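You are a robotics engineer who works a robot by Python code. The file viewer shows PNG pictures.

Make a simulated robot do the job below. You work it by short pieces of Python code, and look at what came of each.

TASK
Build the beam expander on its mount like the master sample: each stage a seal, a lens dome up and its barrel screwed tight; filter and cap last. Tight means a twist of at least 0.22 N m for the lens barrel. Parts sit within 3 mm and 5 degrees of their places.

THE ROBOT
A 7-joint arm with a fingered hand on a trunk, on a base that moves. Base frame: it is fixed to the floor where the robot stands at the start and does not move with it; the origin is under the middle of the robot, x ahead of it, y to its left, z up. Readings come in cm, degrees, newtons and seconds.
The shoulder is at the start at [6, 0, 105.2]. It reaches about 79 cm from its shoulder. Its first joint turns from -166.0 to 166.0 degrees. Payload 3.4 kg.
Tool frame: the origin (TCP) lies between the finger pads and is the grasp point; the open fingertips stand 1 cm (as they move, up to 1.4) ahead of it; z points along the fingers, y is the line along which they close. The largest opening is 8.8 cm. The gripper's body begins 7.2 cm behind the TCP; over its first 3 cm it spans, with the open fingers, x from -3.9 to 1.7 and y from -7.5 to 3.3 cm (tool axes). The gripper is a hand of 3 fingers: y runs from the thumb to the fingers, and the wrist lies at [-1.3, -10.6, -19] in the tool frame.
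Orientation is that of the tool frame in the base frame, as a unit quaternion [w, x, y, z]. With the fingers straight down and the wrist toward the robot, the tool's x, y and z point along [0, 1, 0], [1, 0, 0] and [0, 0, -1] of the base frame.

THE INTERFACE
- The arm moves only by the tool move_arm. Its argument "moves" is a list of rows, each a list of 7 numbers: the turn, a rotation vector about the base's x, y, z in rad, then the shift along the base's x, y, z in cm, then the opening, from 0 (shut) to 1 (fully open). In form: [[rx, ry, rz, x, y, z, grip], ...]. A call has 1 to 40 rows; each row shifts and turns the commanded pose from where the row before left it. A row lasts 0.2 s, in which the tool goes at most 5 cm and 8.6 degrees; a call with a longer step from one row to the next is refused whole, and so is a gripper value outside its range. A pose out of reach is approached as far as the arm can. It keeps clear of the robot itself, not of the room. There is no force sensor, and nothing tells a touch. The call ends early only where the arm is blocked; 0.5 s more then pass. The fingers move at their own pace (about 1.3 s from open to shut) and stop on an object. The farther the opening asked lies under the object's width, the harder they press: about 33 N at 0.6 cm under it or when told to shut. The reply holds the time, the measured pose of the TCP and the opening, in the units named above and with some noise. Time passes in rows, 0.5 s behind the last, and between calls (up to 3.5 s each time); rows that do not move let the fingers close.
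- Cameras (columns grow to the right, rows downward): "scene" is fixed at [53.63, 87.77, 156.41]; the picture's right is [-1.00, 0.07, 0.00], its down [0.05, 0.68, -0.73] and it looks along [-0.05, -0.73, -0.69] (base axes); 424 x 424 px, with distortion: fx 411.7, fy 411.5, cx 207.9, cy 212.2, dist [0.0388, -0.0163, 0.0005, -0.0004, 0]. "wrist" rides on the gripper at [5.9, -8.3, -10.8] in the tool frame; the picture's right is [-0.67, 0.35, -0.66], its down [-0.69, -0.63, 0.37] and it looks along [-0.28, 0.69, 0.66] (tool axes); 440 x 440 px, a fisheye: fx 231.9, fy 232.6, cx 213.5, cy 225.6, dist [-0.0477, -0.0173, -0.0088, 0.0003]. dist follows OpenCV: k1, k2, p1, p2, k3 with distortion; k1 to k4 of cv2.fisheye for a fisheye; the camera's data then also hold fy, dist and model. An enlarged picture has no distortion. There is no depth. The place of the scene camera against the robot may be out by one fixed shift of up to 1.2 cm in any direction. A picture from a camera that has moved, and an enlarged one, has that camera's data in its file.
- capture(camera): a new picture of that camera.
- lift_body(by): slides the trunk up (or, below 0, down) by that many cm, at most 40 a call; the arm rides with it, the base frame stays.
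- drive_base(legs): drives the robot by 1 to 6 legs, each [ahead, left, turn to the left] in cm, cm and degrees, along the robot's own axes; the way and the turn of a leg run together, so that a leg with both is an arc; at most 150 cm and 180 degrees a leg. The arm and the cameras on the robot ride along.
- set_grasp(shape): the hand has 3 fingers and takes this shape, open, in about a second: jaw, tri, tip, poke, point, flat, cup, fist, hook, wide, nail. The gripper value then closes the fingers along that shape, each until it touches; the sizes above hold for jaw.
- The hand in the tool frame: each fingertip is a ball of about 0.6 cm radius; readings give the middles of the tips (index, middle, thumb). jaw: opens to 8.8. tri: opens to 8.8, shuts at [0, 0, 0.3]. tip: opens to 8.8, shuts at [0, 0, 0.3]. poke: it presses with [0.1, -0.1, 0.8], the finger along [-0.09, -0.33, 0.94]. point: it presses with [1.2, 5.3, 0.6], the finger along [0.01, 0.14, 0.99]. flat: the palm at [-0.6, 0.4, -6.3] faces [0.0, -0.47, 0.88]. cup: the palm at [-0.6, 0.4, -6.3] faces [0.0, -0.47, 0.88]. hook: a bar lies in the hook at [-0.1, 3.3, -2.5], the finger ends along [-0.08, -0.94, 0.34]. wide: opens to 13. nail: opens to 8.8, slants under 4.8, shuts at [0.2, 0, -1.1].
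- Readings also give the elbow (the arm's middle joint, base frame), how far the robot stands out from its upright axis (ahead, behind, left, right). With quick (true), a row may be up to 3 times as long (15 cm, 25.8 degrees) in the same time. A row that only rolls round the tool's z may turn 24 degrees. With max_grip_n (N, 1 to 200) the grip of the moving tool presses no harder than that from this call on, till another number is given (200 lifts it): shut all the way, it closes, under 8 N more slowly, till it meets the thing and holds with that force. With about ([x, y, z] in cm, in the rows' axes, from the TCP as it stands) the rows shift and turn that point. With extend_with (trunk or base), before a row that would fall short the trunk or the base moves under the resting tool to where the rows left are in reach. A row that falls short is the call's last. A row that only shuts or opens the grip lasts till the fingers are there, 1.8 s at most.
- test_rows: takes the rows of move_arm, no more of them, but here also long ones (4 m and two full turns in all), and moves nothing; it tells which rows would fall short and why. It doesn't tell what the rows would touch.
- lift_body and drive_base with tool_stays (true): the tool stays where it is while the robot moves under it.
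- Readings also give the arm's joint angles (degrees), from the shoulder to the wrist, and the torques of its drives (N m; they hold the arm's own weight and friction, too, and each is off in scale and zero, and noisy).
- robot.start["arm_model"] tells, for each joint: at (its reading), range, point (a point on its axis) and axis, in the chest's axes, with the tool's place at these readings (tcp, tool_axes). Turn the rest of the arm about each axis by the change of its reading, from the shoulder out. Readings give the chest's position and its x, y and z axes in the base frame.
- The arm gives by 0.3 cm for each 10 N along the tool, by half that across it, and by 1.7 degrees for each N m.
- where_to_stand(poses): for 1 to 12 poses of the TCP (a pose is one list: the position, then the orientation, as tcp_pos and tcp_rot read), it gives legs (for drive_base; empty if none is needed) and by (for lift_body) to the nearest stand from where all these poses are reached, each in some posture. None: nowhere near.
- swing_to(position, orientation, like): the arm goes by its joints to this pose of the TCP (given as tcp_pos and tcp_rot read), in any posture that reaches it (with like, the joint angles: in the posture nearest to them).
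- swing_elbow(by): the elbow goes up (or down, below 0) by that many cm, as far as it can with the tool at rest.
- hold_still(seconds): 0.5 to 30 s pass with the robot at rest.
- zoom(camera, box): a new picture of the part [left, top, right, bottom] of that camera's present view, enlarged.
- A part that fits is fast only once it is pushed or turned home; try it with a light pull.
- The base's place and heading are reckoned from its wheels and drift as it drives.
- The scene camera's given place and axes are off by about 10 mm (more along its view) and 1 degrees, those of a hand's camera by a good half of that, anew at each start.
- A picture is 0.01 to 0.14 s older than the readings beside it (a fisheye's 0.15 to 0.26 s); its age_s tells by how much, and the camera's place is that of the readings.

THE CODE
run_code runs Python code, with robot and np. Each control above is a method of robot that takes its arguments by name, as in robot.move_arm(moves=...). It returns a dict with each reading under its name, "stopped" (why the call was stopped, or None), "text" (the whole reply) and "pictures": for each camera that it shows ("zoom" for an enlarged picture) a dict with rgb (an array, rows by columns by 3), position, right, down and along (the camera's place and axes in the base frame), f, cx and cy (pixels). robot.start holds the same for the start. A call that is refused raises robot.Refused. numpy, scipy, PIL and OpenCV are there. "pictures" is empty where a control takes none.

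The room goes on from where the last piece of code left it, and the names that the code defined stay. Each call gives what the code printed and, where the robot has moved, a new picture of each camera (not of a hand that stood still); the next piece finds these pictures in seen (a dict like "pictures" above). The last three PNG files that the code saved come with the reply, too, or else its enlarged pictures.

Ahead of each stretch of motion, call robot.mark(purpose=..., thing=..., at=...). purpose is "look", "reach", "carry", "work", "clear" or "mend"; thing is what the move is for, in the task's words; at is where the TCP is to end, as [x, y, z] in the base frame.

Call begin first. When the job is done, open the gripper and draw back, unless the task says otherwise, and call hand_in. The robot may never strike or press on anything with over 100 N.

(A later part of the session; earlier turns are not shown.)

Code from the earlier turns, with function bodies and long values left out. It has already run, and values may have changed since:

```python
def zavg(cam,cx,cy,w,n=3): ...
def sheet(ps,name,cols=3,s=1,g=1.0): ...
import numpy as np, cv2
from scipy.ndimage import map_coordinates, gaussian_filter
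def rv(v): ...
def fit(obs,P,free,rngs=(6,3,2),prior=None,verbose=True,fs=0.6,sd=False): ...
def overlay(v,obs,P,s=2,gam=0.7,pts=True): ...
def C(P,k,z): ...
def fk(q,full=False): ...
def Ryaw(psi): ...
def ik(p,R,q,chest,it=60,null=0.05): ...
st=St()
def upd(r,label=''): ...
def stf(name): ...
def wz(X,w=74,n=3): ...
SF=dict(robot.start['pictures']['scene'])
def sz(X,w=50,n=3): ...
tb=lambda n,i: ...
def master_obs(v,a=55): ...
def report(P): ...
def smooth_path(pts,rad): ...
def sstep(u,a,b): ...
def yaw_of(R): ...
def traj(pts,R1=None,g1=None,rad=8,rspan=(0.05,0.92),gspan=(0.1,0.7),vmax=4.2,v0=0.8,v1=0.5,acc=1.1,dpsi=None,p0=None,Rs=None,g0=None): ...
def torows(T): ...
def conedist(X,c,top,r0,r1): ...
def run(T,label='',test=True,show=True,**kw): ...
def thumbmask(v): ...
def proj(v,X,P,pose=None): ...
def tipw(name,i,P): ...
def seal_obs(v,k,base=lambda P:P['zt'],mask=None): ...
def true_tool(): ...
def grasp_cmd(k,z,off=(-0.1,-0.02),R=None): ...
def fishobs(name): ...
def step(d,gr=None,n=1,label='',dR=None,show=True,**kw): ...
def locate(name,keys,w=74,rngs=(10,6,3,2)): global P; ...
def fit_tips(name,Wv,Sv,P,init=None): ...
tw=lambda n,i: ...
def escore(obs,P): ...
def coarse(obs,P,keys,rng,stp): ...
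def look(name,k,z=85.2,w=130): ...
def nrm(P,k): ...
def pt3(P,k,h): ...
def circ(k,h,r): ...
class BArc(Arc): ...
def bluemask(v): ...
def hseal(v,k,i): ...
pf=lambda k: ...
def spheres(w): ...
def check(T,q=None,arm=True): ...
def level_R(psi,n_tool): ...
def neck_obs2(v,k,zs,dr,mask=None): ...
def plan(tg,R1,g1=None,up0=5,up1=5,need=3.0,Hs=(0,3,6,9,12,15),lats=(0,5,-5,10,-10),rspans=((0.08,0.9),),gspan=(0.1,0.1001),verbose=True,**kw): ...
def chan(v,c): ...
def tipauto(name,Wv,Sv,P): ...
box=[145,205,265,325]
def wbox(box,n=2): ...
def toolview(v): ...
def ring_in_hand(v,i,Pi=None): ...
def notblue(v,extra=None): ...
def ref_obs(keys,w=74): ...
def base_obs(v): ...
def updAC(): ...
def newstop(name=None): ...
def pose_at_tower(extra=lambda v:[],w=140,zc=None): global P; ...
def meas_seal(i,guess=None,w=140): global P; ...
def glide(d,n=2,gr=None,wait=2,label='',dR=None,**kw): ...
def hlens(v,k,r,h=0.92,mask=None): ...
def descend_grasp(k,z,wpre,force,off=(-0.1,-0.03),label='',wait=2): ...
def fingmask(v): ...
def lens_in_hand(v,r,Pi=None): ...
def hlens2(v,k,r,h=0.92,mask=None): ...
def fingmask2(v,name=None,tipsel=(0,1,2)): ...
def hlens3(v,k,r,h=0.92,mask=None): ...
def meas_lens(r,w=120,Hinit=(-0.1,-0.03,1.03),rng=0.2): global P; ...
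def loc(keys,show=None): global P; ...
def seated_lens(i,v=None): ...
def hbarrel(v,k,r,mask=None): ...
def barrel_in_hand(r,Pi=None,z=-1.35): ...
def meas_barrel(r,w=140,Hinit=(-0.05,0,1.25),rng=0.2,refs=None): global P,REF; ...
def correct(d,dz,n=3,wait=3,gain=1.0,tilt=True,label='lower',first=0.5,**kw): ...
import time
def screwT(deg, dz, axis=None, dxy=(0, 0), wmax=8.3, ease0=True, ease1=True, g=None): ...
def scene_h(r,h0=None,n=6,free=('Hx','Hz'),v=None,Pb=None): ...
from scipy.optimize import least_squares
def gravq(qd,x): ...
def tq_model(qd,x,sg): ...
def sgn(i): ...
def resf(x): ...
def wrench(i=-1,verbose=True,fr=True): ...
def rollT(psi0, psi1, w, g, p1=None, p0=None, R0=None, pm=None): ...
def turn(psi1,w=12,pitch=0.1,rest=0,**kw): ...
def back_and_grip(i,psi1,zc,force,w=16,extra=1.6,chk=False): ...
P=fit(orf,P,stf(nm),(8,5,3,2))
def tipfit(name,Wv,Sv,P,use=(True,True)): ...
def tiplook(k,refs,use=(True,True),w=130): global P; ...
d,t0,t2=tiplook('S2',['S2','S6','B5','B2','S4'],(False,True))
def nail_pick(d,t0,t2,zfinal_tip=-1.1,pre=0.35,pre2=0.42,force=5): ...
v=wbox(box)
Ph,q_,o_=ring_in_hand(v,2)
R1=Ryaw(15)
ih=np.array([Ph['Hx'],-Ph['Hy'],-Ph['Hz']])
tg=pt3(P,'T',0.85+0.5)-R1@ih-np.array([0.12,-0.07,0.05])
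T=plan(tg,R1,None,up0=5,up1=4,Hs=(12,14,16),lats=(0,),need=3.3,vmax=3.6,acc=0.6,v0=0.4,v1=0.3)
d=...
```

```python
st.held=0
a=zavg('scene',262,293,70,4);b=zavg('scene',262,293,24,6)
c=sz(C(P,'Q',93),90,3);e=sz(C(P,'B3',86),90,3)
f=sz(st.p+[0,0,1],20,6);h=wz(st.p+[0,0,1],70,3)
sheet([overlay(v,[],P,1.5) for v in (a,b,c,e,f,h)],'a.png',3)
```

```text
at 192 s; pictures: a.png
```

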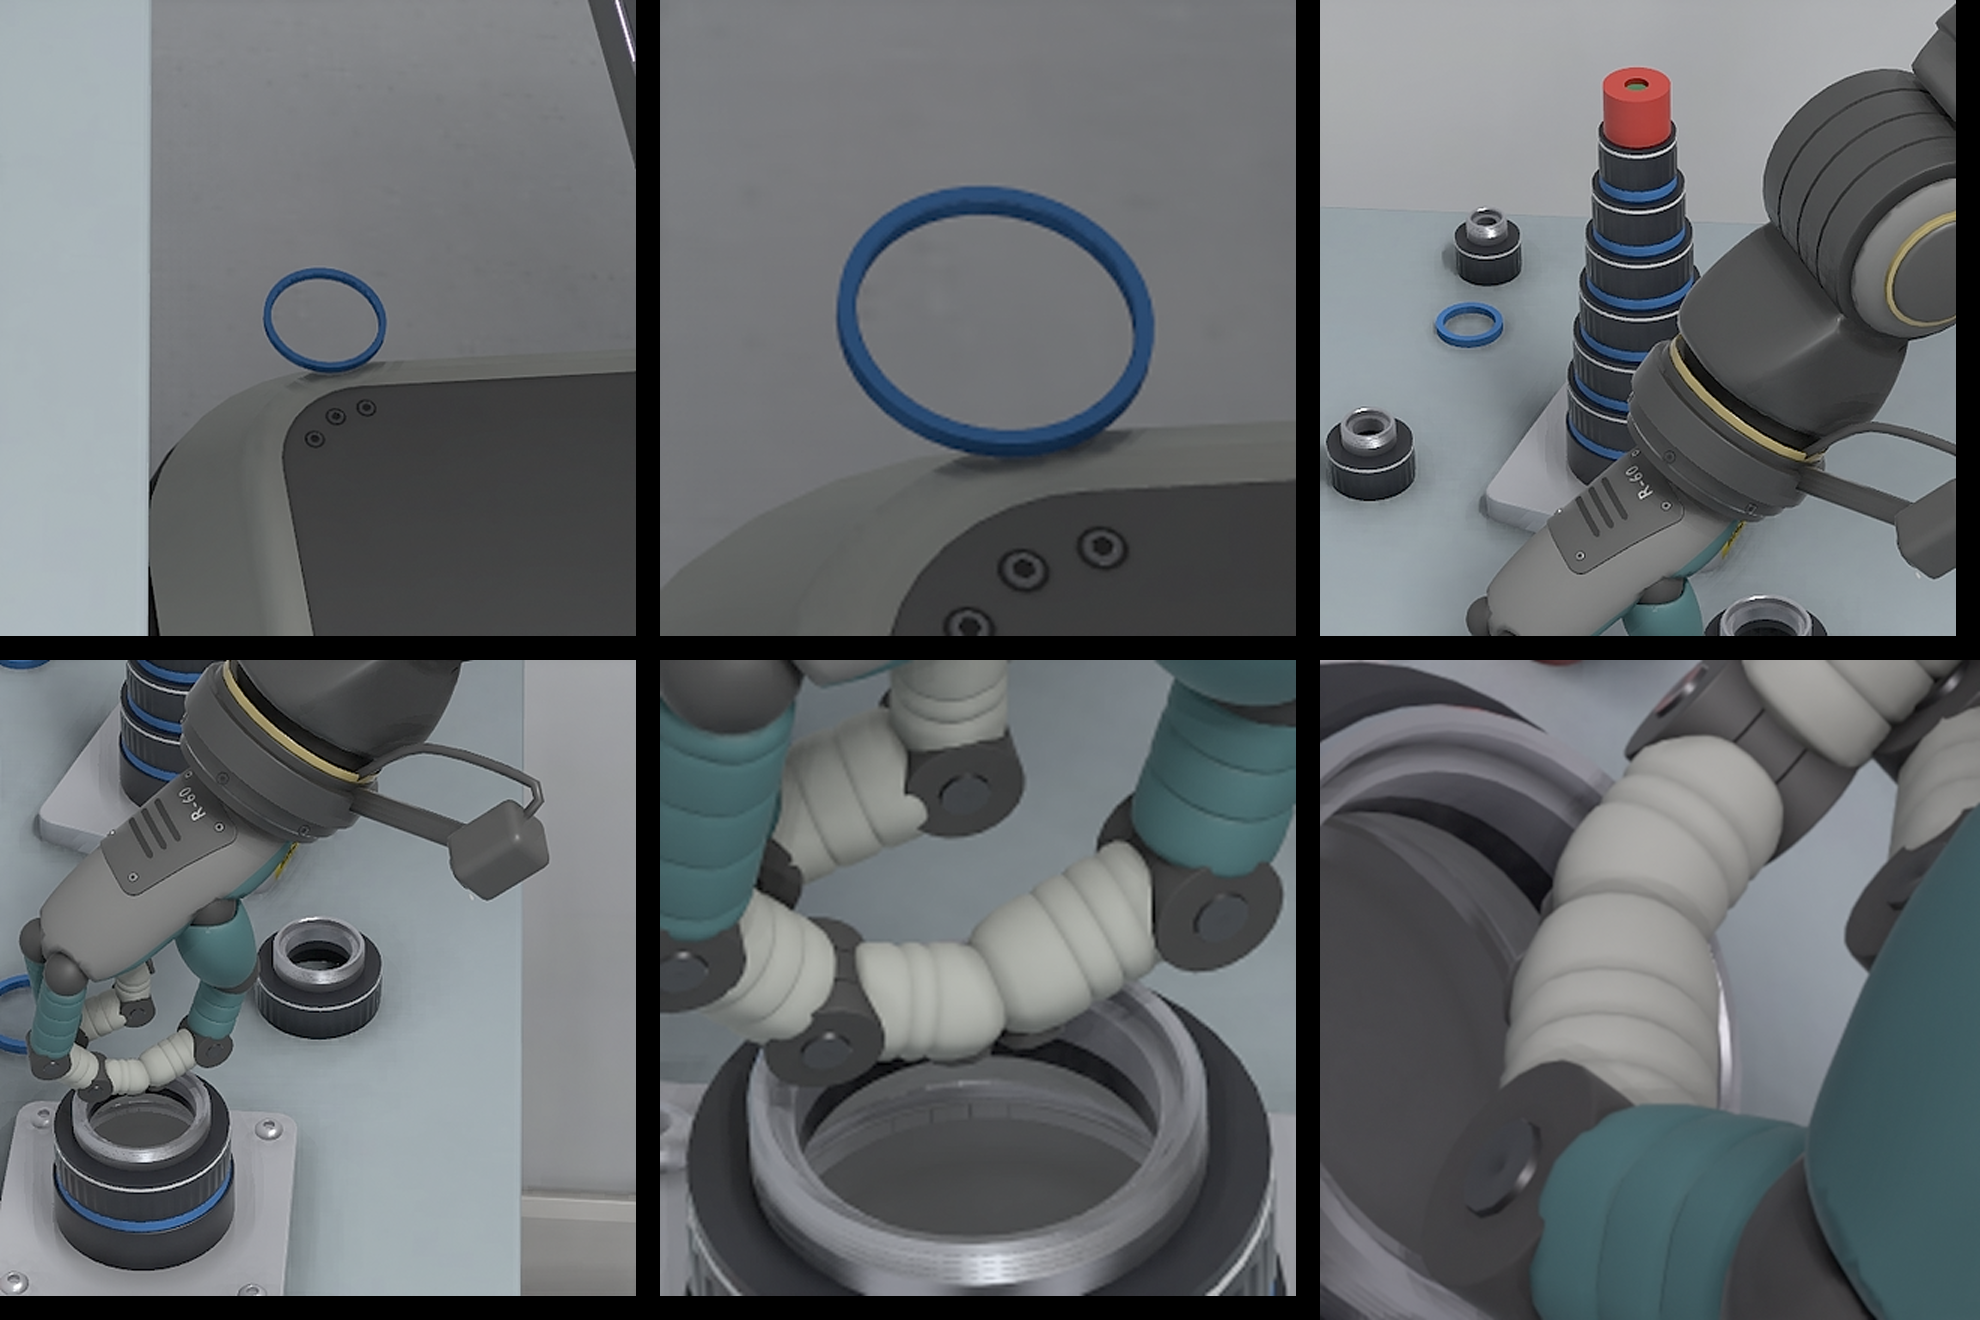

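```python
b=zavg('scene',262,293,24,12)
def ray(v,u,P):
    # direction through pixel u, by inverting proj numerically at a given z
    pass
Q=dict(P);Q.update(Hx=20,Hy=-25,Hz=0,Ha=0,Hb=0)
def cen(z,u=(262.1,293.1)):
    r=least_squares(lambda x:proj(SF,np.r_[x,z],P)[0]-u,[20,-20]);return r.x
for z in (0,5,10,20,30):
    Q.update(Hx=cen(z+.2)[0],Hy=cen(z+.2)[1],Hz=z)
    o=hseal(b,'H',2);Q=coarse(o,Q,['Hx','Hy'],1.0,0.1);Q=fit(o,Q,['Hx','Hy'],(8,5,3));print(z,Q['Hx'],Q['Hy'])
Q.update(Hx=cen(3)[0],Hy=cen(3)[1],Hz=3);Q=coarse(o,Q,['Hx','Hy'],1.0,0.1);Q=fit(o,Q,pf('H'),(8,5,3,2),sd=True);print([round(Q[k],2) for k in pf('H')],Q['_sd'])
s=robot.capture(camera='scene')['pictures']['scene']
sheet([overlay(b,o,Q,2),overlay(zavg('scene',310,340,160,3),[],P,2)],'a.png',2)
```

```text
n 28 med|r| 0.98 out 32%
0 19.671924199692395 -27.00835771840304
n 29 med|r| 0.81 out 31%
5 20.66201754582263 -23.41080462827939
n 30 med|r| 0.70 out 30%
10 21.713362604744802 -19.83493672126764
n 60 med|r| 1.15 out 37%
20 23.720207472783517 -12.914417216376448
n 44 med|r| 1.04 out 25%
30 25.85279535240393 -5.546556743226174
n 9 med|r| 0.14 out 0%
[np.float64(28.0), np.float64(1.69), 41.02, 17.48, 54.78] {'Hx': 3.4137423889494616, 'Hy': 11.764972075202872, 'Hz': 15.744891240725813, 'Ha': 13.95073129980203, 'Hb': 29.39294325488111}
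at 192 s; pictures: a.png
```

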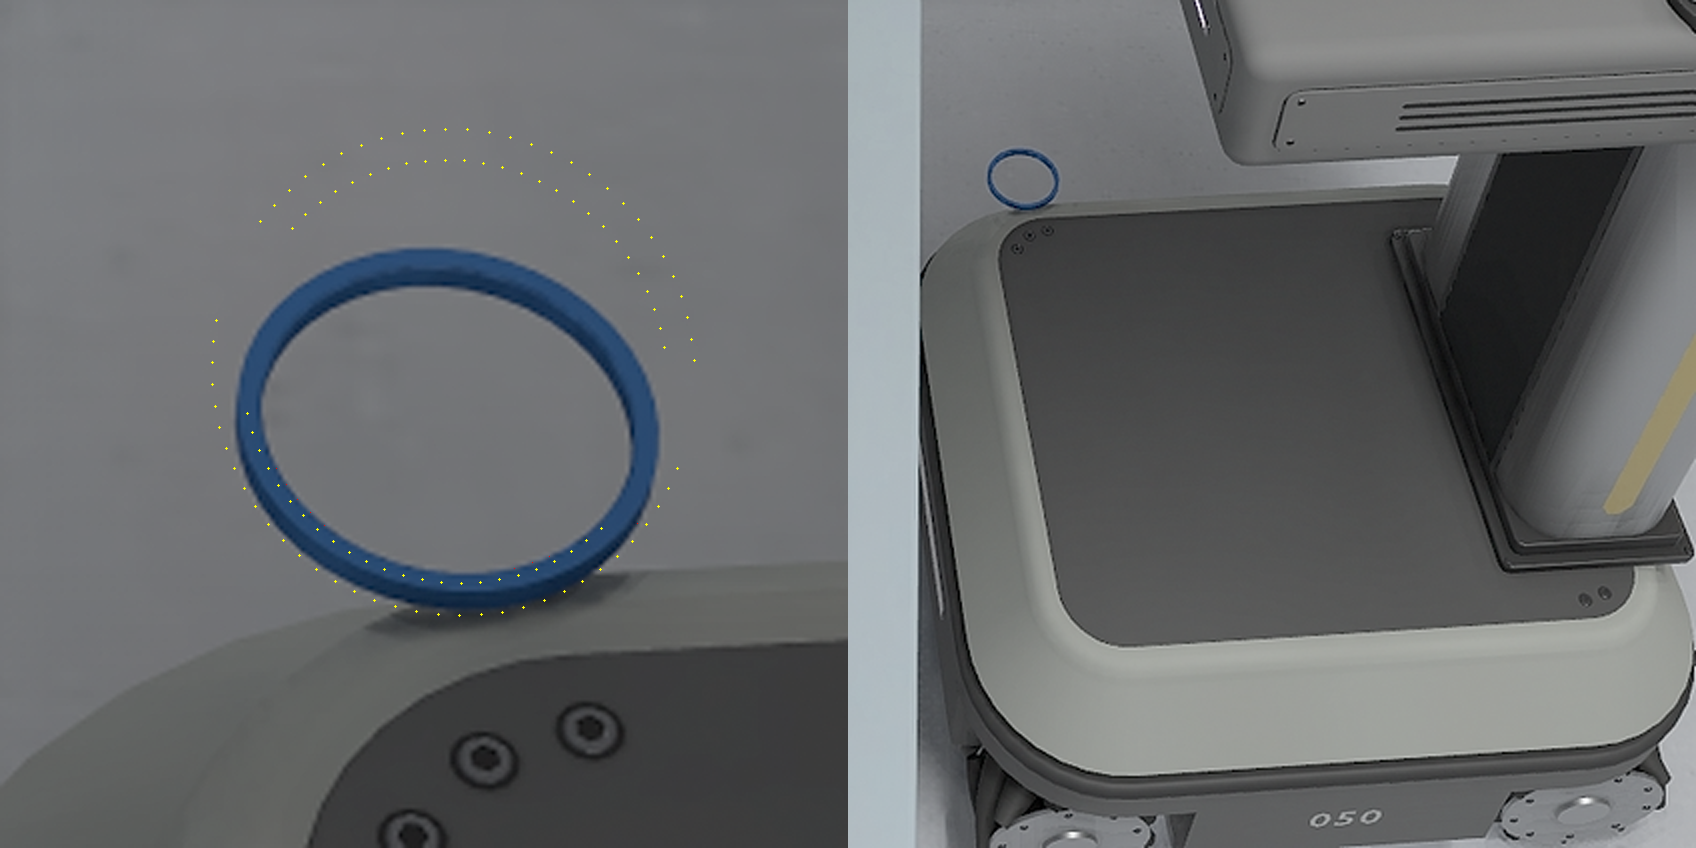

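```python
I=b['rgb'];bl=(I[...,2]-I[...,0])
m=(bl>0.5*np.percentile(bl[bl>25],60)+3).astype(np.uint8)
cs,hier=cv2.findContours(cv2.resize(gaussian_filter(bl,0.7),None,fx=4,fy=4,interpolation=cv2.INTER_CUBIC).__gt__(np.percentile(bl[bl>25],40)/2+1).astype(np.uint8),cv2.RETR_CCOMP,cv2.CHAIN_APPROX_NONE)
cs=sorted(cs,key=len)[::-1][:2]
ob_=[(c[::10,0,:]+0.5)/4-0.5 for c in cs];print([len(c) for c in ob_])
from scipy.spatial import ConvexHull
th=np.linspace(0,2*np.pi,240,endpoint=False)
def silres(x,v,obs,ro,Pp):
    Qq=dict(Pp);Qq.update(Hx=x[0],Hy=x[1],Hz=x[2],Ha=x[3],Hb=x[4]);n=nrm(Qq,'H');e1=np.cross(n,[0,1,0]);e1/=np.linalg.norm(e1);e2=np.cross(n,e1)
    cc=lambda h,r:proj(v,pt3(Qq,'H',h)+r*(np.outer(np.cos(th),e1)+np.outer(np.sin(th),e2)),Pp).astype(np.float32)
    o=np.r_[cc(0,ro),cc(.4,ro)];hull=o[ConvexHull(o).vertices]
    i0,i1=cc(0,ro-.3),cc(.4,ro-.3)
    r1=[cv2.pointPolygonTest(hull,(float(p[0]),float(p[1])),True)+x[5] for p in obs[0]]
    r2=[min(cv2.pointPolygonTest(i0,(float(p[0]),float(p[1])),True),cv2.pointPolygonTest(i1,(float(p[0]),float(p[1])),True))-x[5] for p in obs[1]]
    return np.r_[r1,r2]
for z0 in (0,25):
  for fr in ([0,1,2,5],[0,1,2,3,4,5]):
    x=np.r_[cen(z0),z0,0,0,0]
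    def f_(y):
        xx=x.copy();xx[fr]=y;return silres(xx,b,ob_,2.65,P)
    r=least_squares(f_,x[fr],diff_step=None,x_scale=1,loss='soft_l1',jac=lambda y:np.array([(f_(y+np.eye(len(y))[k]*0.02)-f_(y-np.eye(len(y))[k]*0.02))/0.04 for k in range(len(y))]).T)
    print(z0,r.x.round(2),np.sqrt(np.mean(r.fun**2)).round(2))
print(b['f'],b['along'],robot.start['text'])
```

```text
[226, 187]
0 [24.7  -9.6  24.39 -0.2 ] 0.48
0 [24.67 -9.69 24.28  0.2   0.08 -0.19] 0.47
25 [24.7  -9.6  24.39 -0.2 ] 0.48
25 [24.67 -9.69 24.28  0.2   0.08 -0.19] 0.47
6447.3 [-0.05  -0.726 -0.685] time: 0.0
tcp_pos: [26.16, 37.22, 117.23]
tcp_rot: [0.001, 0.707, 0.707, -0.001]
gripper_width: 8.77
shape: jaw
fingertips: [[0.53, 4.91, 0.15], [-0.91, 5.07, 0.29], [0.02, -5.06, 0.13]]
joint angles: [-86.4, 6.5, -12.7, 79.9, -34.2, 83.4, 74.7]
joint torques: [0.3, -4.79, -1.12, -5.49, -0.56, -0.15, 0.01]
elbow: [7.15, 6.06, 130.88]
trunk travel left (down, up): [-52.5, 6.5]
robot x, y, heading: [-0.34, -0.2, 0.1]
stands out: [32.5, 24.5, 44.9, 23.6]
chest position: [-0.04, 0.07, 105.16]
chest axes: [[1.0, 0.0, 0.0007], [0.0, 1.0, -0.0011], [-0.0007, 0.0011, 1.0]]
at 192 s; pictures: none, as the robot has not moved
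```

```python
def tr(pts,R,g=0.6):
    T=[(np.array(p,float),R,g) for p in pts]
    return robot.test_rows(moves=torows(T))['text']
for psi in (15,60,90,130,180,-90,-45):
    for z in (35,24.2):
        print(psi,z,tr([[24.7,-9.6,z]],Ryaw(psi))[:420].replace('\n',' | '))
```

```text
15 35 would fall short: row 1 (row 1: joint 4 at its end (1 is at the shoulder); short by 57.6 cm and 0.0 degrees; another posture of the arm reaches the last pose; with extend_with the robot looks for a place from which the rows are in reach) | fingertips at the last pose, as now bent (base frame): [[24.9, -9.4, 36.1], [24.7, -10.5, 39.8], [24.1, -9.7, 36.2]]
15 24.2 would fall short: row 1 (row 1: joint 4 at its end (1 is at the shoulder); short by 65.5 cm and 0.0 degrees; no clear posture reaches the last pose from here; it does with the base 7.1 cm ahead and 7.1 to the left and the trunk moved by -15.0; with extend_with the robot looks for a place from which the rows are in reach) | fingertips at the last pose, as now bent (base frame): [[24.9, -9.4, 25.3], [24.7, -10.5, 29.0], 
60 35 would fall short: row 1 (row 1: joint 4 at its end (1 is at the shoulder); short by 55.7 cm and 36.0 degrees; the last pose is in reach with the trunk moved by -5.0 cm; with extend_with the robot looks for a place from which the rows are in reach) | fingertips at the last pose, as now bent (base frame): [[24.6, -9.4, 36.1], [25.3, -10.3, 39.8], [24.3, -10.2, 36.2]]
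60 24.2 would fall short: row 1 (row 1: joint 4 at its end (1 is at the shoulder); short by 60.7 cm and 35.0 degrees; no clear posture reaches the last pose from here; it does with the base 7.1 cm ahead and 7.1 to the left and the trunk moved by -30.0; with extend_with the robot looks for a place from which the rows are in reach) | fingertips at the last pose, as now bent (base frame): [[24.6, -9.4, 25.3], [25.3, -10.3, 29.0],
90 35 would fall short: row 1 (row 1: the arm would meet the robot's body; short by 36.1 cm and 40.0 degrees; the last pose is in reach with the trunk moved by -5.0 cm; with extend_with the robot looks for a place from which the rows are in reach) | fingertips at the last pose, as now bent (base frame): [[24.5, -9.6, 36.1], [25.5, -10.0, 39.8], [24.6, -10.4, 36.2]]
90 24.2 would fall short: row 1 (row 1: joint 2, 7 at its end (1 is at the shoulder); short by 27.7 cm and 26.0 degrees; no clear posture reaches the last pose from here; it does with the base 7.1 cm ahead and 7.1 to the left and the trunk moved by -30.0; with extend_with the robot looks for a place from which the rows are in reach) | fingertips at the last pose, as now bent (base frame): [[24.5, -9.6, 25.3], [25.5, -10.0, 29.
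130 35 would fall short: row 1 (row 1: joint 2, 7 at its end (1 is at the shoulder); short by 1.8 cm and 3.0 degrees; the last pose is in reach with the trunk moved by -5.0 cm; with extend_with the robot looks for a place from which the rows are in reach) | fingertips at the last pose, as now bent (base frame): [[24.4, -9.8, 36.1], [25.4, -9.5, 39.8], [25.0, -10.3, 36.2]]
130 24.2 would fall short: row 1 (row 1: joint 2, 7 at its end (1 is at the shoulder); short by 13.6 cm and 20.0 degrees; no clear posture reaches the last pose from here; it does with the base 7.1 cm ahead and 7.1 to the left and the trunk moved by -30.0; with extend_with the robot looks for a place from which the rows are in reach) | fingertips at the last pose, as now bent (base frame): [[24.4, -9.8, 25.3], [25.4, -9.5, 29.0
180 35 would fall short: row 1 (row 1: joint 2, 7 at its end (1 is at the shoulder); short by 1.2 cm and 3.0 degrees; the last pose is in reach with the trunk moved by -5.0 cm; with extend_with the robot looks for a place from which the rows are in reach) | fingertips at the last pose, as now bent (base frame): [[24.6, -10.1, 36.1], [25.0, -9.1, 39.8], [25.4, -10.0, 36.2]]
180 24.2 would fall short: row 1 (row 1: the arm would meet the robot's body; short by 14.1 cm and 30.0 degrees; no clear posture reaches the last pose from here; it does with the base 7.1 cm ahead and 7.1 to the left and the trunk moved by -15.0; with extend_with the robot looks for a place from which the rows are in reach) | fingertips at the last pose, as now bent (base frame): [[24.6, -10.1, 25.3], [25.0, -9.1, 29.0], [25.4
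-90 35 would fall short: row 1 (row 1: joint 4 at its end (1 is at the shoulder); short by 58.8 cm and 90.0 degrees; the last pose is in reach with the trunk moved by -5.0 cm; with extend_with the robot looks for a place from which the rows are in reach) | fingertips at the last pose, as now bent (base frame): [[25.1, -10.0, 36.1], [24.1, -9.5, 39.8], [25.0, -9.2, 36.2]]
-90 24.2 would fall short: row 1 (row 1: joint 4 at its end (1 is at the shoulder); short by 66.8 cm and 90.0 degrees; no clear posture reaches the last pose from here; it does with the base 7.1 cm ahead and 7.1 to the left and the trunk moved by -15.0; with extend_with the robot looks for a place from which the rows are in reach) | fingertips at the last pose, as now bent (base frame): [[25.1, -10.0, 25.3], [24.1, -9.5, 29.0],
-45 35 would fall short: row 1 (row 1: joint 4 at its end (1 is at the shoulder); short by 58.7 cm and 51.0 degrees; the last pose is in reach with the trunk moved by -5.0 cm; with extend_with the robot looks for a place from which the rows are in reach) | fingertips at the last pose, as now bent (base frame): [[25.1, -9.7, 36.1], [24.1, -10.1, 39.8], [24.5, -9.2, 36.2]]
-45 24.2 would fall short: row 1 (row 1: joint 4 at its end (1 is at the shoulder); short by 66.8 cm and 52.0 degrees; no clear posture reaches the last pose from here; it does with the base 7.1 cm ahead and 7.1 to the left and the trunk moved by -15.0; with extend_with the robot looks for a place from which the rows are in reach) | fingertips at the last pose, as now bent (base frame): [[25.1, -9.7, 25.3], [24.1, -10.1, 29.0],
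at 192 s; pictures: scene, wrist
```

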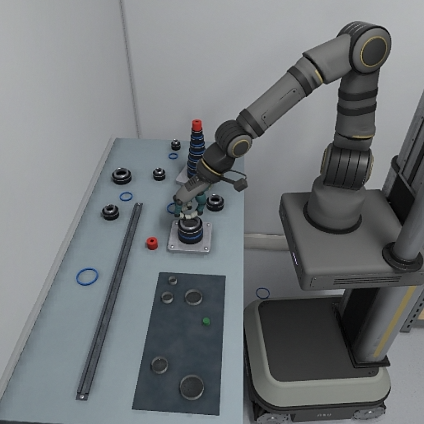

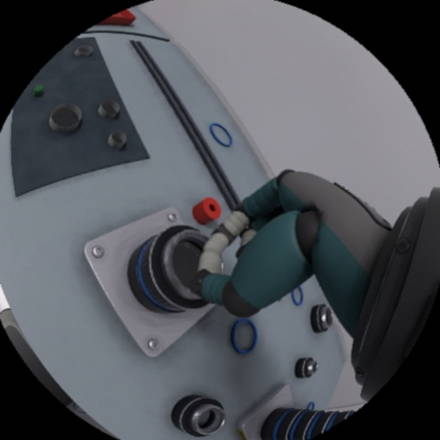

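```python
def okpose(p,R,g=0.6):
    t=tr([p],R,g)
    return ('no clear posture' not in t and 'no posture' not in t and ('another posture' in t or 'in reach' in t.split('with extend_with')[0])),t
def lowest(x,y,R,g=0.0,lo=5,hi=36,n=7):
    if not okpose([x,y,hi],R,g)[0]: return None
    for _ in range(n):
        m=(lo+hi)/2
        if okpose([x,y,m],R,g)[0]: hi=m
        else: lo=m
    return round(hi,2)
t0_=time.time()
for psi in (130,180,90): print(psi,lowest(24.7,-9.6,Ryaw(psi),lo=20,n=8),round(time.time()-t0_))
```

```text
130 24.31 4
180 24.31 8
90 24.31 12
at 192 s; pictures: scene, wrist
```

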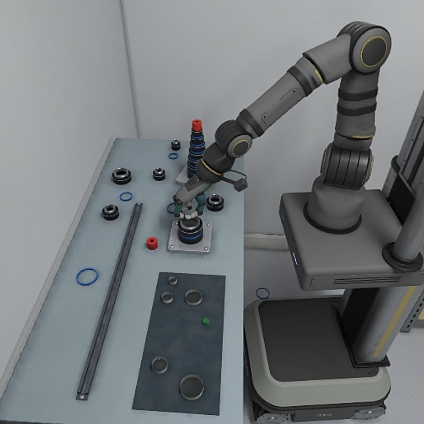

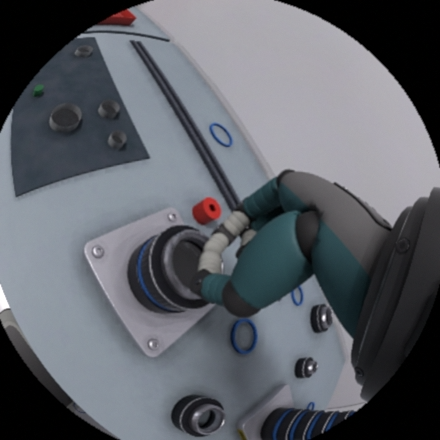

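```python
for x,y in ((24.7,-13),(24.7,-15.5),(24.7,-18),(24.7,-20),(30,-9.6),(34,-9.6),(37,-9.6),(30,5),(24.7,-5)):
    print(x,y,lowest(x,y,Ryaw(130),lo=14,hi=30,n=8))
# fingers pointing along +y (toward the base's right side)
def Rfrom(zax,yax):
    z=np.array(zax,float);z/=np.linalg.norm(z);y=np.array(yax,float);y-=z*(y@z);y/=np.linalg.norm(y);return np.c_[np.cross(y,z),y,z]
for z in (12,18,21):
    R=Rfrom([0,1,0],[0,0,-1]);lo,hi=-24,-12
    ok0=okpose([20,lo,z],R,0)[0]
    for _ in range(8):
        m=(lo+hi)/2
        if okpose([20,m,z],R,0)[0]: lo=m
        else: hi=m
    print('side',z,ok0,lo)
```

```text
24.7 -13 24.12
24.7 -15.5 18.81
24.7 -18 14.06
24.7 -20 14.06
30 -9.6 24.31
34 -9.6 24.31
37 -9.6 14.06
30 5 24.31
24.7 -5 24.31
side 12 False -12.046875
side 18 False -12.046875
side 21 False -12.046875
at 192 s; pictures: scene, wrist
```

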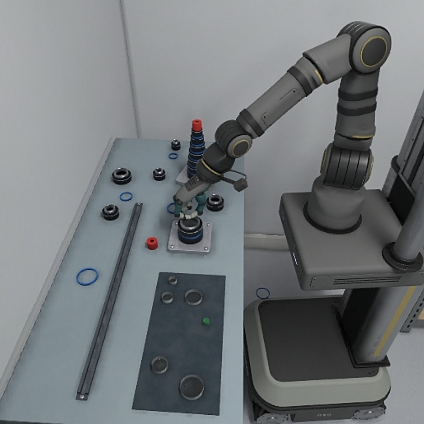

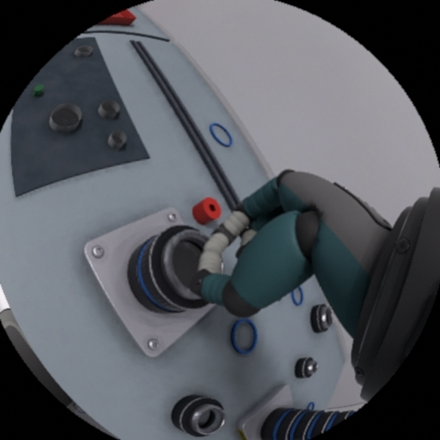

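```python
print(okpose([20,-24,18],Rfrom([0,1,0],[0,0,-1]),0)[1])
print(okpose([24.7,-9.6,24.5],Ryaw(130),0)[1])
R0=Ryaw(130)
for nm_,R,g_ in (('open',R0,1.0),('x+20',R0@rv([np.radians(20),0,0]),0),('x-20',R0@rv([np.radians(-20),0,0]),0),('x+40',R0@rv([np.radians(40),0,0]),0),('x-40',R0@rv([np.radians(-40),0,0]),0),('y+30',R0@rv([0,np.radians(30),0]),0),('y-30',R0@rv([0,np.radians(-30),0]),0)):
    print(nm_,lowest(28,-6,R,g_,lo=21,hi=30,n=8))
```

```text
would fall short: row 1 (row 1: joint 2 at its end (1 is at the shoulder); short by 29.6 cm and 43.0 degrees; no clear posture reaches the last pose from here; with extend_with the robot looks for a place from which the rows are in reach)
fingertips at the last pose, as now bent (base frame): [[20.4, -25.3, 17.8], [19.4, -29.0, 18.3], [20.3, -25.3, 18.6]]
would fall short: row 1 (row 1: joint 2, 7 at its end (1 is at the shoulder); short by 13.2 cm and 19.0 degrees; the last pose is in reach with the trunk moved by -15.0 cm; with extend_with the robot looks for a place from which the rows are in reach)
fingertips at the last pose, as now bent (base frame): [[24.4, -9.8, 25.6], [25.4, -9.5, 29.3], [25.0, -10.3, 25.7]]
open 24.34
x+20 24.73
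x-20 24.83
x+40 25.43
x-40 25.82
y+30 24.45
y-30 24.69
at 192 s; pictures: scene, wrist
```

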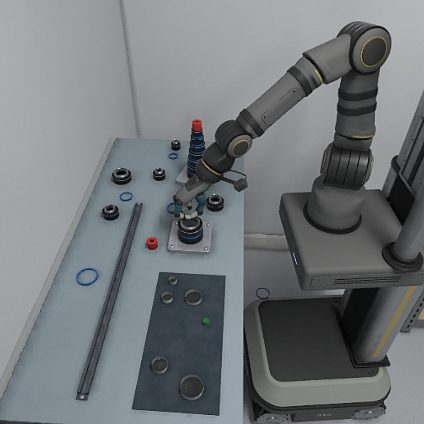

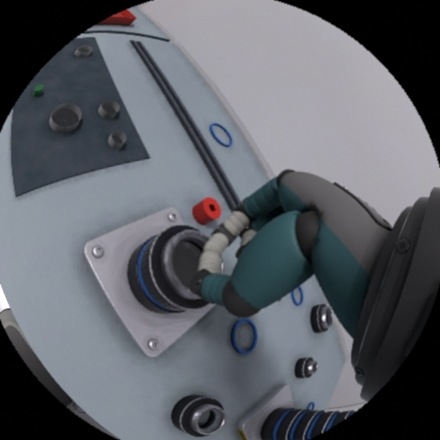

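```python
v1=zavg('scene',275,310,40,4);v2=zavg('scene',285,378,40,4);v3=zavg('scene',365,368,40,4);v4=zavg('scene',300,400,60,4)
sheet([overlay(v,[],P,2,gam=0.55) for v in (v1,v2,v3,v4)],'a.png',2)
```

```text
Traceback (most recent call last):
  File "code113", line 2, in <module>
    v1=zavg('scene',275,310,40,4);v2=zavg('scene',285,378,40,4);v3=zavg('scene',365,368,40,4);v4=zavg('scene',300,400,60,4)
                                                                                                 ~~~~^^^^^^^^^^^^^^^^^^^^^^
  File "code7", line 6, in zavg
    p=robot.zoom(camera=cam,box=box)['pictures']['zoom']; acc=acc+p['rgb'].astype(np.float32)
      ~~~~~~~~~~^^^^^^^^^^^^^^^^^^^^
Refused: 430 is not a number from 0 to 424
at 192 s; pictures: 1690_zoom.png, 1691_zoom.png, 1692_zoom.png
```

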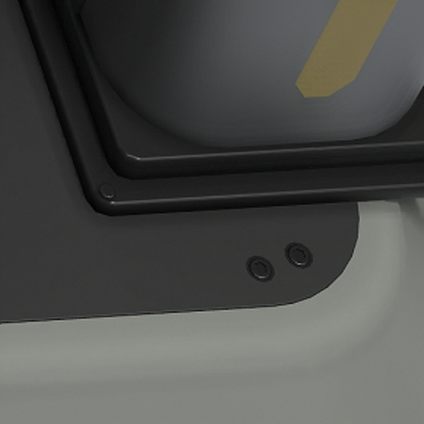

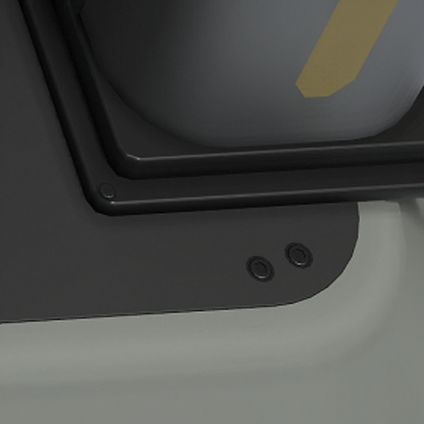

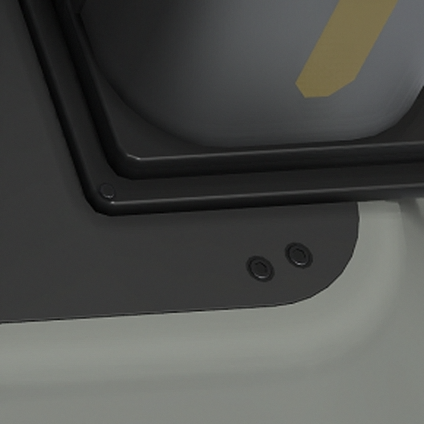

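```python
sheet([overlay(v,[],P,1.5,gam=0.55) for v in (v1,v2,v3)],'a.png',3)
def back(v,u,z): return least_squares(lambda x:proj(v,np.r_[x,z],P)[0]-u,[20,0]).x
def edge_col(v,c,r0,r1):
    I=gaussian_filter(v['rgb'].mean(2),1.0)[r0:r1,c-3:c+4].mean(1);gI=np.abs(np.gradient(I));k=gI.argmax();return r0+k
def edge_row(v,r,c0,c1):
    I=gaussian_filter(v['rgb'].mean(2),1.0)[r-3:r+4,c0:c1].mean(0);gI=np.abs(np.gradient(I));k=gI.argmax();return c0+k
far=[(c,edge_col(v1,c,100,160)) for c in (200,300,400)];near=[(c,edge_col(v2,c,150,330)) for c in (250,320,400)];near2=[(c,edge_col(v3,c,290,340)) for c in (40,140,240)]
fr_=[(edge_row(v1,r,10,90),r) for r in (250,320,400)];rear=[(edge_row(v3,r,340,380),r) for r in (210,222)]
print(far,near,near2,fr_,rear)
for z in (21,22,23,24,25,26):
    f=np.mean([back(v1,u,z) for u in far],0);n=np.mean([back(v2,u,z) for u in near],0);a_=np.mean([back(v1,u,z) for u in fr_],0);r_=np.mean([back(v3,u,z) for u in rear],0)
    print(z,'far y',f[1].round(2),'near y',n[1].round(2),'mid',((f[1]+n[1])/2).round(2),'front x',a_[0].round(2),'rear x',r_[0].round(2),'mid',((a_[0]+r_[0])/2).round(2))
```

```text
[(200, np.int64(107)), (300, np.int64(101)), (400, np.int64(100))] [(250, np.int64(250)), (320, np.int64(246)), (400, np.int64(241))] [(40, np.int64(321)), (140, np.int64(315)), (240, np.int64(308))] [(np.int64(41), 250), (np.int64(53), 320), (np.int64(68), 400)] [(np.int64(358), 210), (np.int64(359), 222)]
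21 far y -8.54 near y 24.52 mid 7.99 front x 27.05 rear x -10.91 mid 8.07
22 far y -7.83 near y 24.98 mid 8.57 front x 27.24 rear x -10.45 mid 8.4
23 far y -7.13 near y 25.45 mid 9.16 front x 27.43 rear x -9.98 mid 8.73
24 far y -6.42 near y 25.91 mid 9.74 front x 27.62 rear x -9.51 mid 9.06
25 far y -5.71 near y 26.37 mid 10.33 front x 27.81 rear x -9.04 mid 9.38
26 far y -5.01 near y 26.84 mid 10.91 front x 28.0 rear x -8.57 mid 9.71
at 192 s; pictures: a.png
```

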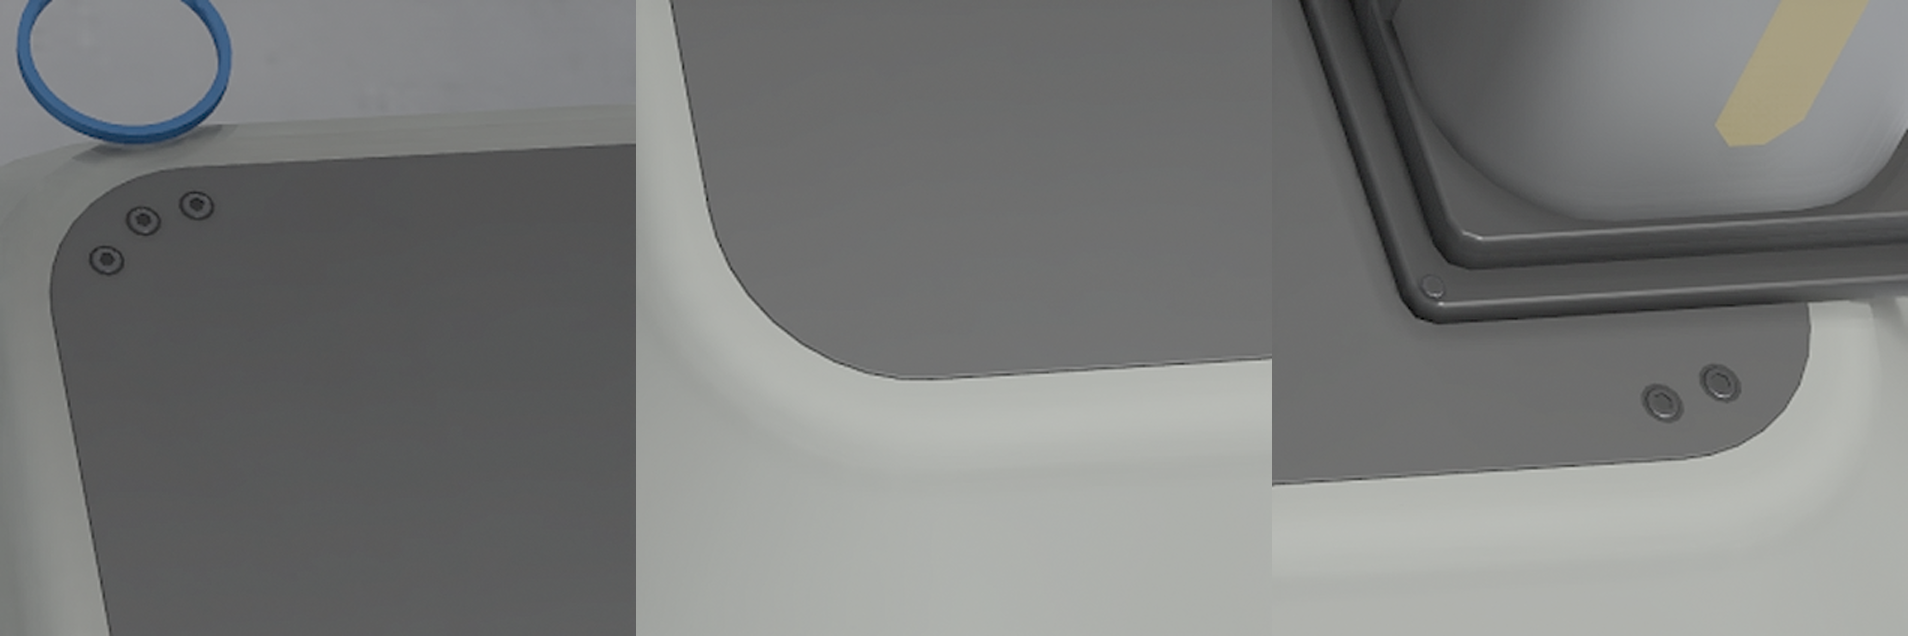

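```python
def edge_y(x,z,R,lo=-17,hi=-10,n=7):
    if not okpose([x,lo,z],R,0)[0]: return None
    for _ in range(n):
        m=(lo+hi)/2
        if okpose([x,m,z],R,0)[0]: lo=m
        else: hi=m
    return round(lo,2)
for psi in (180,90):
    for z in (23.9,23.3,22.3):
        print(psi,z,edge_y(24.7,z,Ryaw(psi),lo=-18))
print([lowest(x,-16,Ryaw(180),lo=12,hi=25,n=6) for x in (15,20,25,30,34)])
```

```text
180 23.9 -12.5
180 23.3 -12.94
180 22.3 -13.81
90 23.9 -14.06
90 23.3 -14.62
90 22.3 -15.62
[14.84, 14.84, 14.84, 13.42, 12.2]
at 192 s; pictures: scene, wrist
```

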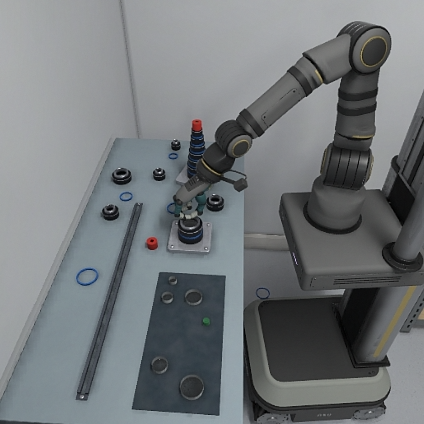

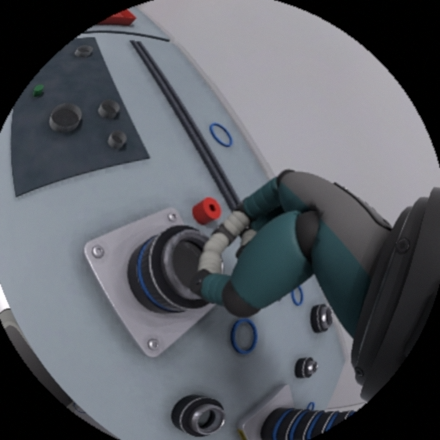

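```python
def armpts(T,q=None,chest=None):
    q=st.q.copy() if q is None else q;chest=st.chest if chest is None else chest;out=[]
    for p,R,gg in T:
        q,e,el=ik(p,R,q,chest,6,null=0);_,_,ax,pt=fk(q,True)
        S=spheres(8.8*gg);X=np.r_[p+S[:,:3]@R.T,[pt[5]+chest,pt[4]+chest,(pt[4]+pt[5])/2+chest,el]];r=np.r_[S[:,3],4.5,5,4.5,6]
        # distance to the bench block x>38.3, z<85.1
        dx=38.3-X[:,0];dz=X[:,2]-85.1
        db=np.where((dx>0)&(dz>0),np.hypot(dx,dz),np.maximum(dx,dz))-r
        out.append((np.degrees(q).round(0),el.round(0),db.min().round(1),round(e,3)))
    return out
R1=Ryaw(90)
T=traj([st.cp+[0,0,4.5],[38,2,98],[26,-12,92],[24.7,-11.5,62]],R1,0.0,rad=[5,14,12],rspan=(0.04,0.45))
print(len(T),check(T));print(robot.test_rows(moves=torows(T))['text'])
for t,o in zip(T,armpts(T)): print(t[0].round(0),round(yaw_of(t[1])),*o)
```

```text
23 ({'master': 8.7, 'tower': 4.0, 'wall': 24.2, 'reach': 38.9, 'j6': 19.8, 'elz': 100.8}, {'master': (8, 11), 'wall': (0, 6), 'tower': (2, 0)}, array([ -57.,  -84., -128.,  109.,  -59.,   67., -123.]))
every row is in reach
fingertips at the last pose, as now bent (base frame): [[24.4, -11.5, 63.2], [25.4, -11.9, 66.9], [24.5, -12.3, 63.3]]
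[52. 17. 93.] 15 [-67. -13. -56. 132. -21.  20.  10.] [ 16.   5. 126.] 6.6 0.0
[52. 17. 95.] 16 [-64. -19. -52. 131. -24.  25.  11.] [ 15.   3. 126.] 8.7 0.0
[50. 15. 96.] 22 [-63. -29. -53. 133. -26.  31.   2.] [ 13.  -1. 124.] 10.1 0.0
[48. 12. 97.] 30 [-62. -40. -56. 134. -28.  37.  -9.] [ 11.  -5. 121.] 10.5 0.0
[46. 11. 97.] 38 [-62. -49. -58. 134. -29.  44. -19.] [  9.  -8. 119.] 10.7 0.0
[44.  9. 97.] 45 [-62. -56. -60. 133. -30.  52. -28.] [  8. -10. 116.] 11.0 0.0
[43.  7. 97.] 53 [-62. -62. -61. 132. -30.  59. -37.] [  7. -11. 114.] 11.1 0.0
[41.  5. 97.] 61 [-62. -67. -62. 130. -29.  67. -46.] [  7. -12. 112.] 11.1 0.0
[39.  3. 97.] 69 [-62. -71. -63. 128. -29.  75. -54.] [  7. -13. 110.] 11.0 0.0
[38.  1. 97.] 76 [-62. -75. -64. 125. -30.  83. -62.] [  6. -13. 109.] 10.8 0.0
[35. -1. 96.] 84 [-61. -78. -66. 123. -30.  91. -70.] [  5. -13. 107.] 10.4 0.0
[33. -4. 95.] 90 [-58. -81. -67. 122. -32.  99. -78.] [  4. -13. 106.] 10.3 0.0
[30. -7. 94.] 90 [-53. -84. -69. 121. -36. 104. -84.] [  2. -12. 104.] 10.4 0.0
[28. -9. 91.] 90 [-48. -84. -74. 120. -39. 105. -91.] [  0. -11. 104.] 10.3 0.006
[ 27. -11.  88.] 90 [-44. -84. -80. 120. -43. 103. -98.] [ -1. -10. 104.] 10.3 0.006
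[ 26. -12.  84.] 90 [ -43.  -84.  -87.  121.  -48.  100. -104.] [ -2. -10. 103.] 10.3 0.006
[ 25. -12.  80.] 90 [ -42.  -84.  -94.  121.  -52.   95. -108.] [ -2. -10. 103.] 10.0 0.006
[ 25. -12.  76.] 90 [ -44.  -84. -102.  120.  -56.   89. -111.] [ -1. -10. 102.] 8.1 0.008
[ 25. -12.  72.] 90 [ -46.  -84. -109.  118.  -59.   84. -114.] [ -1. -11. 102.] 7.4 0.013
[ 25. -12.  68.] 90 [ -49.  -84. -116.  116.  -60.   78. -118.] [  0. -12. 101.] 7.5 0.022
[ 25. -12.  65.] 90 [ -53.  -84. -122.  113.  -60.   73. -120.] [  1. -12. 101.] 7.7 0.029
[ 25. -12.  63.] 90 [ -55.  -84. -126.  110.  -60.   69. -122.] [  2. -13. 101.] 7.8 0.03
[ 25. -12.  62.] 90 [ -57.  -84. -128.  109.  -59.   67. -124.] [  3. -13. 101.] 7.8 0.022
at 192 s; pictures: scene, wrist
```

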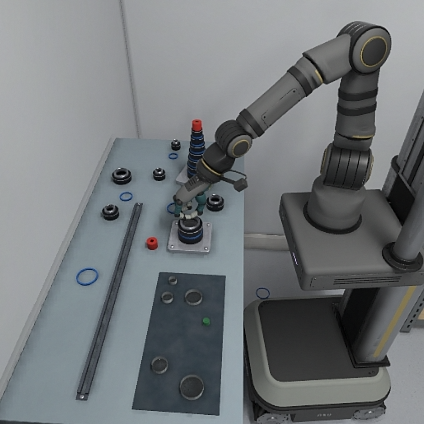

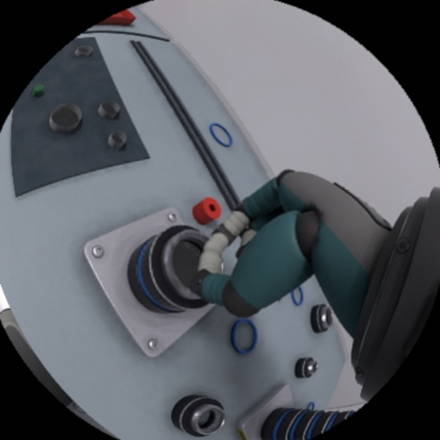

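```python
robot.mark(purpose='mend',thing='seal of stage 2, fallen onto the base',at=[24.7,-11.5,25.0])
T=traj([st.cp+[0,0,4.5],[39,1,98],[28,-13,92],[24.7,-12.0,67]],R1,0.0,rad=[5,14,12],rspan=(0.04,0.5))
print(check(T)[0],min(o[2] for o in armpts(T)))
r=run(T,'to the right side')
if r is not None and not r['stopped']:
    print(r['elbow'],r['stands out'])
    r=upd(robot.set_grasp(shape='tip'),'tip');st.g=1;print(st.w,st.tips.tolist())
```

```text
{'master': 8.0, 'tower': 4.1, 'wall': 24.2, 'reach': 37.2, 'j6': 19.9, 'elz': 101.3} 6.6
to the right side t 196.6 tcp [ 24.67 -12.16  67.08] err [-0.03 -0.16  0.08] rot err [ 0.23 -0.   -0.11] w 0.02 tips [[0.2, 0.24, -1.11], [-0.72, -0.25, -4.91], [0.2, -0.6, -1.25]] q [-56.4, -75.4, -125.3, 113.1, -50.5, 68.7, -125.1] tq [0.76, 6.27, 2.52, 0.23, 0.22, 0.25, 0.07]
[3.14, -12.88, 105.12] [27.3, 27.3, 26.8, 38.8]
7.81 [[-0.02, 4.59, 0.2], [-0.62, -0.38, -4.1], [-0.04, -4.67, 0.21]]
at 198 s; pictures: scene, wrist
```

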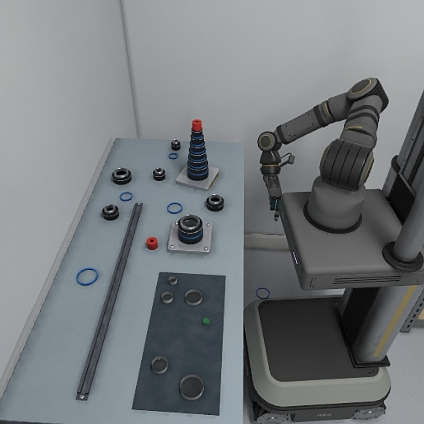

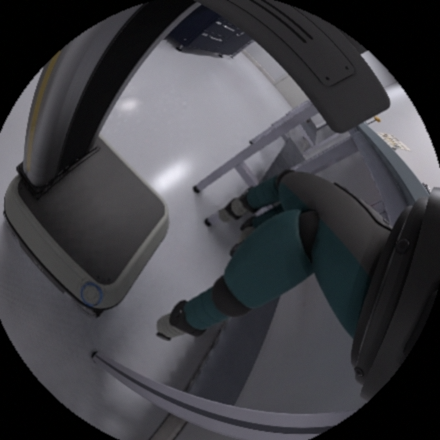

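```python
def ringpts(v,thr=None):
    I=v['rgb'];bl=(I[...,2]-I[...,0]);bg=np.median(bl);bl=bl-bg
    t=thr or np.percentile(bl[bl>np.max(bl)*0.35],40)/2
    cs,h=cv2.findContours((cv2.resize(gaussian_filter(bl,0.7),None,fx=4,fy=4,interpolation=cv2.INTER_CUBIC)>t).astype(np.uint8),cv2.RETR_CCOMP,cv2.CHAIN_APPROX_NONE)
    cs=sorted(cs,key=len)[::-1][:2];return [(c[::10,0,:]+0.5)/4-0.5 for c in cs]
def lsq(f_,y0,h=0.02):
    return least_squares(f_,y0,loss='soft_l1',jac=lambda y:np.array([(f_(y+np.eye(len(y))[k]*h)-f_(y-np.eye(len(y))[k]*h))/(2*h) for k in range(len(y))]).T)
newstop()
vw=wz(np.array([24.7,-9.6,24.4]),44,6);pw=ringpts(vw)
r=lsq(lambda y:np.r_[silres(np.r_[y[:3],0,0,y[3]],b,ob_,2.65,P),silres(np.r_[y[:3],0,0,y[4]],vw,pw,2.65,P)*0.3],np.array([24.7,-9.6,24.4,0,0]));print('both',r.x.round(2))
r2=lsq(lambda y:silres(np.r_[y[:3],0,0,y[3]],vw,pw,2.65,P),np.array([24.7,-9.6,24.4,0]));print('wrist only',r2.x.round(2))
if 23<r.x[2]<26.5:
    r=upd(robot.lift_body(by=-36),'trunk down');print(r['text'])
    st.cp=st.cp+np.array([0,0,-36.])
```

```text
both [24.76 -9.38 24.7  -0.24 -0.12]
wrist only [24.73 -9.35 24.63 -0.11]
time: 209.6
tcp_pos: [24.78, -12.28, 31.06]
tcp_rot: [0.001, 0.002, 1.0, 0.001]
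gripper_width: 8.18
shape: tip
fingertips: [[0.01, 4.87, 0.21], [-0.69, -0.31, -4.02], [0.04, -5.05, 0.12]]
joint angles: [-56.7, -74.6, -125.5, 113.3, -49.6, 68.4, -125.5]
joint torques: [-0.16, 5.69, 2.23, -0.43, 0.2, 0.25, -0.06]
elbow: [3.31, -12.84, 69.01]
trunk travel left (down, up): [-11.5, 47.5]
robot x, y, heading: [9.29, 10.09, -0.3]
stands out: [27.3, 27.3, 26.8, 38.9]
chest position: [9.0, 9.96, 64.22]
chest axes: [[1.0, -0.0007, 0.001], [0.0007, 1.0, 0.0002], [-0.001, -0.0002, 1.0]]
at 210 s; pictures: scene, wrist, 1787_zoom.png, 1788_zoom.png, 1789_zoom.png
```

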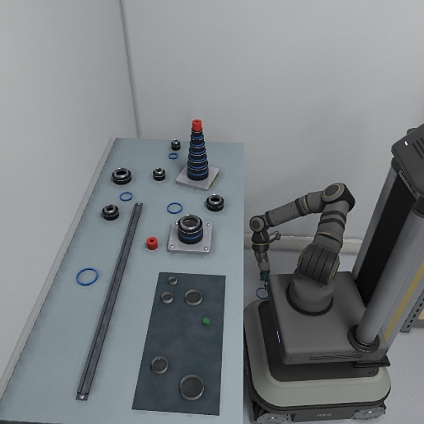

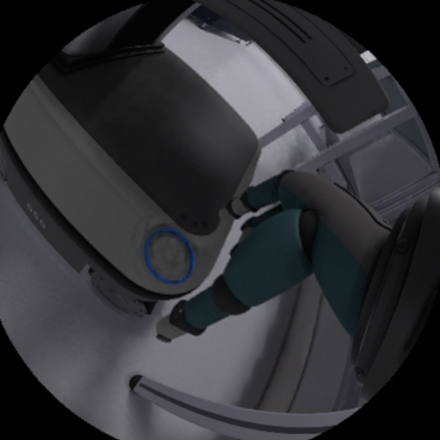

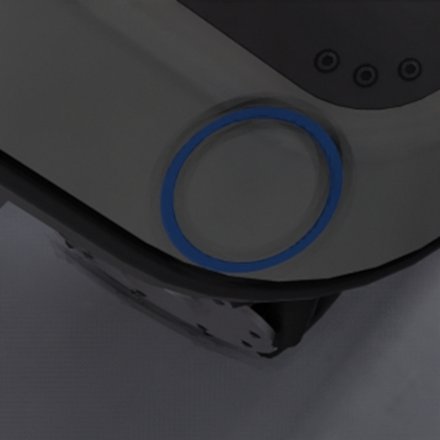

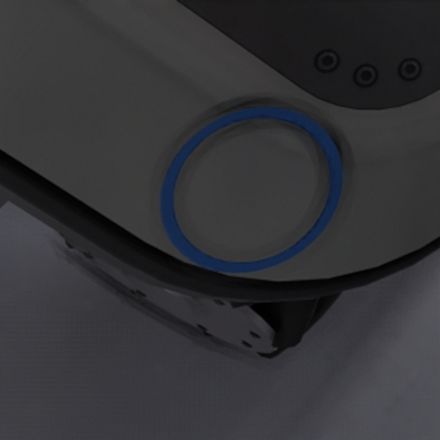

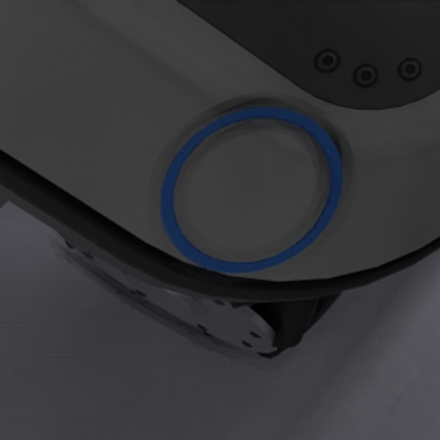

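```python
def ring_rel(c0,r=2.65,w=80,free=3,n=4):
    nm=newstop();v=wz(np.array(c0),w,n);pw=ringpts(v)
    rr=lsq(lambda y:silres(np.r_[y[:3],0,0,y[3]],v,pw,r,P),np.r_[c0,0.])
    print('ring',rr.x.round(2),'rms',np.sqrt(np.mean(rr.fun**2)).round(2),'tool',true_tool()[0],'cmd',st.cp);return rr.x[:3],v
c,v=ring_rel([24.75,-9.37,24.7])
pT=true_tool()[0];e=pT-st.cp
tg=np.array([c[0],c[1]-2.2,c[2]+0.9+1.0])-e
T=traj([tg+[0,0,1.5],tg],g1=1.6/8.8,gspan=(-0.1,0.0),rad=1.5,vmax=1.2,v0=0.4,v1=0.2,acc=0.35)
run(T+[T[-1]]*3,'hover fallen seal',max_grip_n=20)
nm=newstop();vw=wz(st.p+[0,1,-1],110,4);vs=sz(st.p+[0,1,-1],24,6)
sheet([overlay(vw,[],P,2,gam=0.5),overlay(vs,[],P,2,gam=0.6)],'a.png',2)
```

```text
ring [24.75 -9.46 24.56 -0.19] rms 0.41 tool [ 24.812 -12.165  31.026] cmd [ 24.7 -12.   31. ]
hover fallen seal t 217.6 tcp [ 24.7  -11.79  26.41] err [ 0.06 -0.29 -0.02] rot err [ 0.11 -0.11 -0.23] w 1.41 tips [[0.0, 1.21, 0.31], [-0.66, -0.28, -3.95], [0.03, -1.37, 0.31]] q [-61.9, -78.5, -132.9, 108.9, -50.7, 62.7, -127.9] tq [0.41, 6.39, 2.16, 0.15, 0.29, 0.37, 0.01]
at 218 s; pictures: scene, wrist, a.png
```

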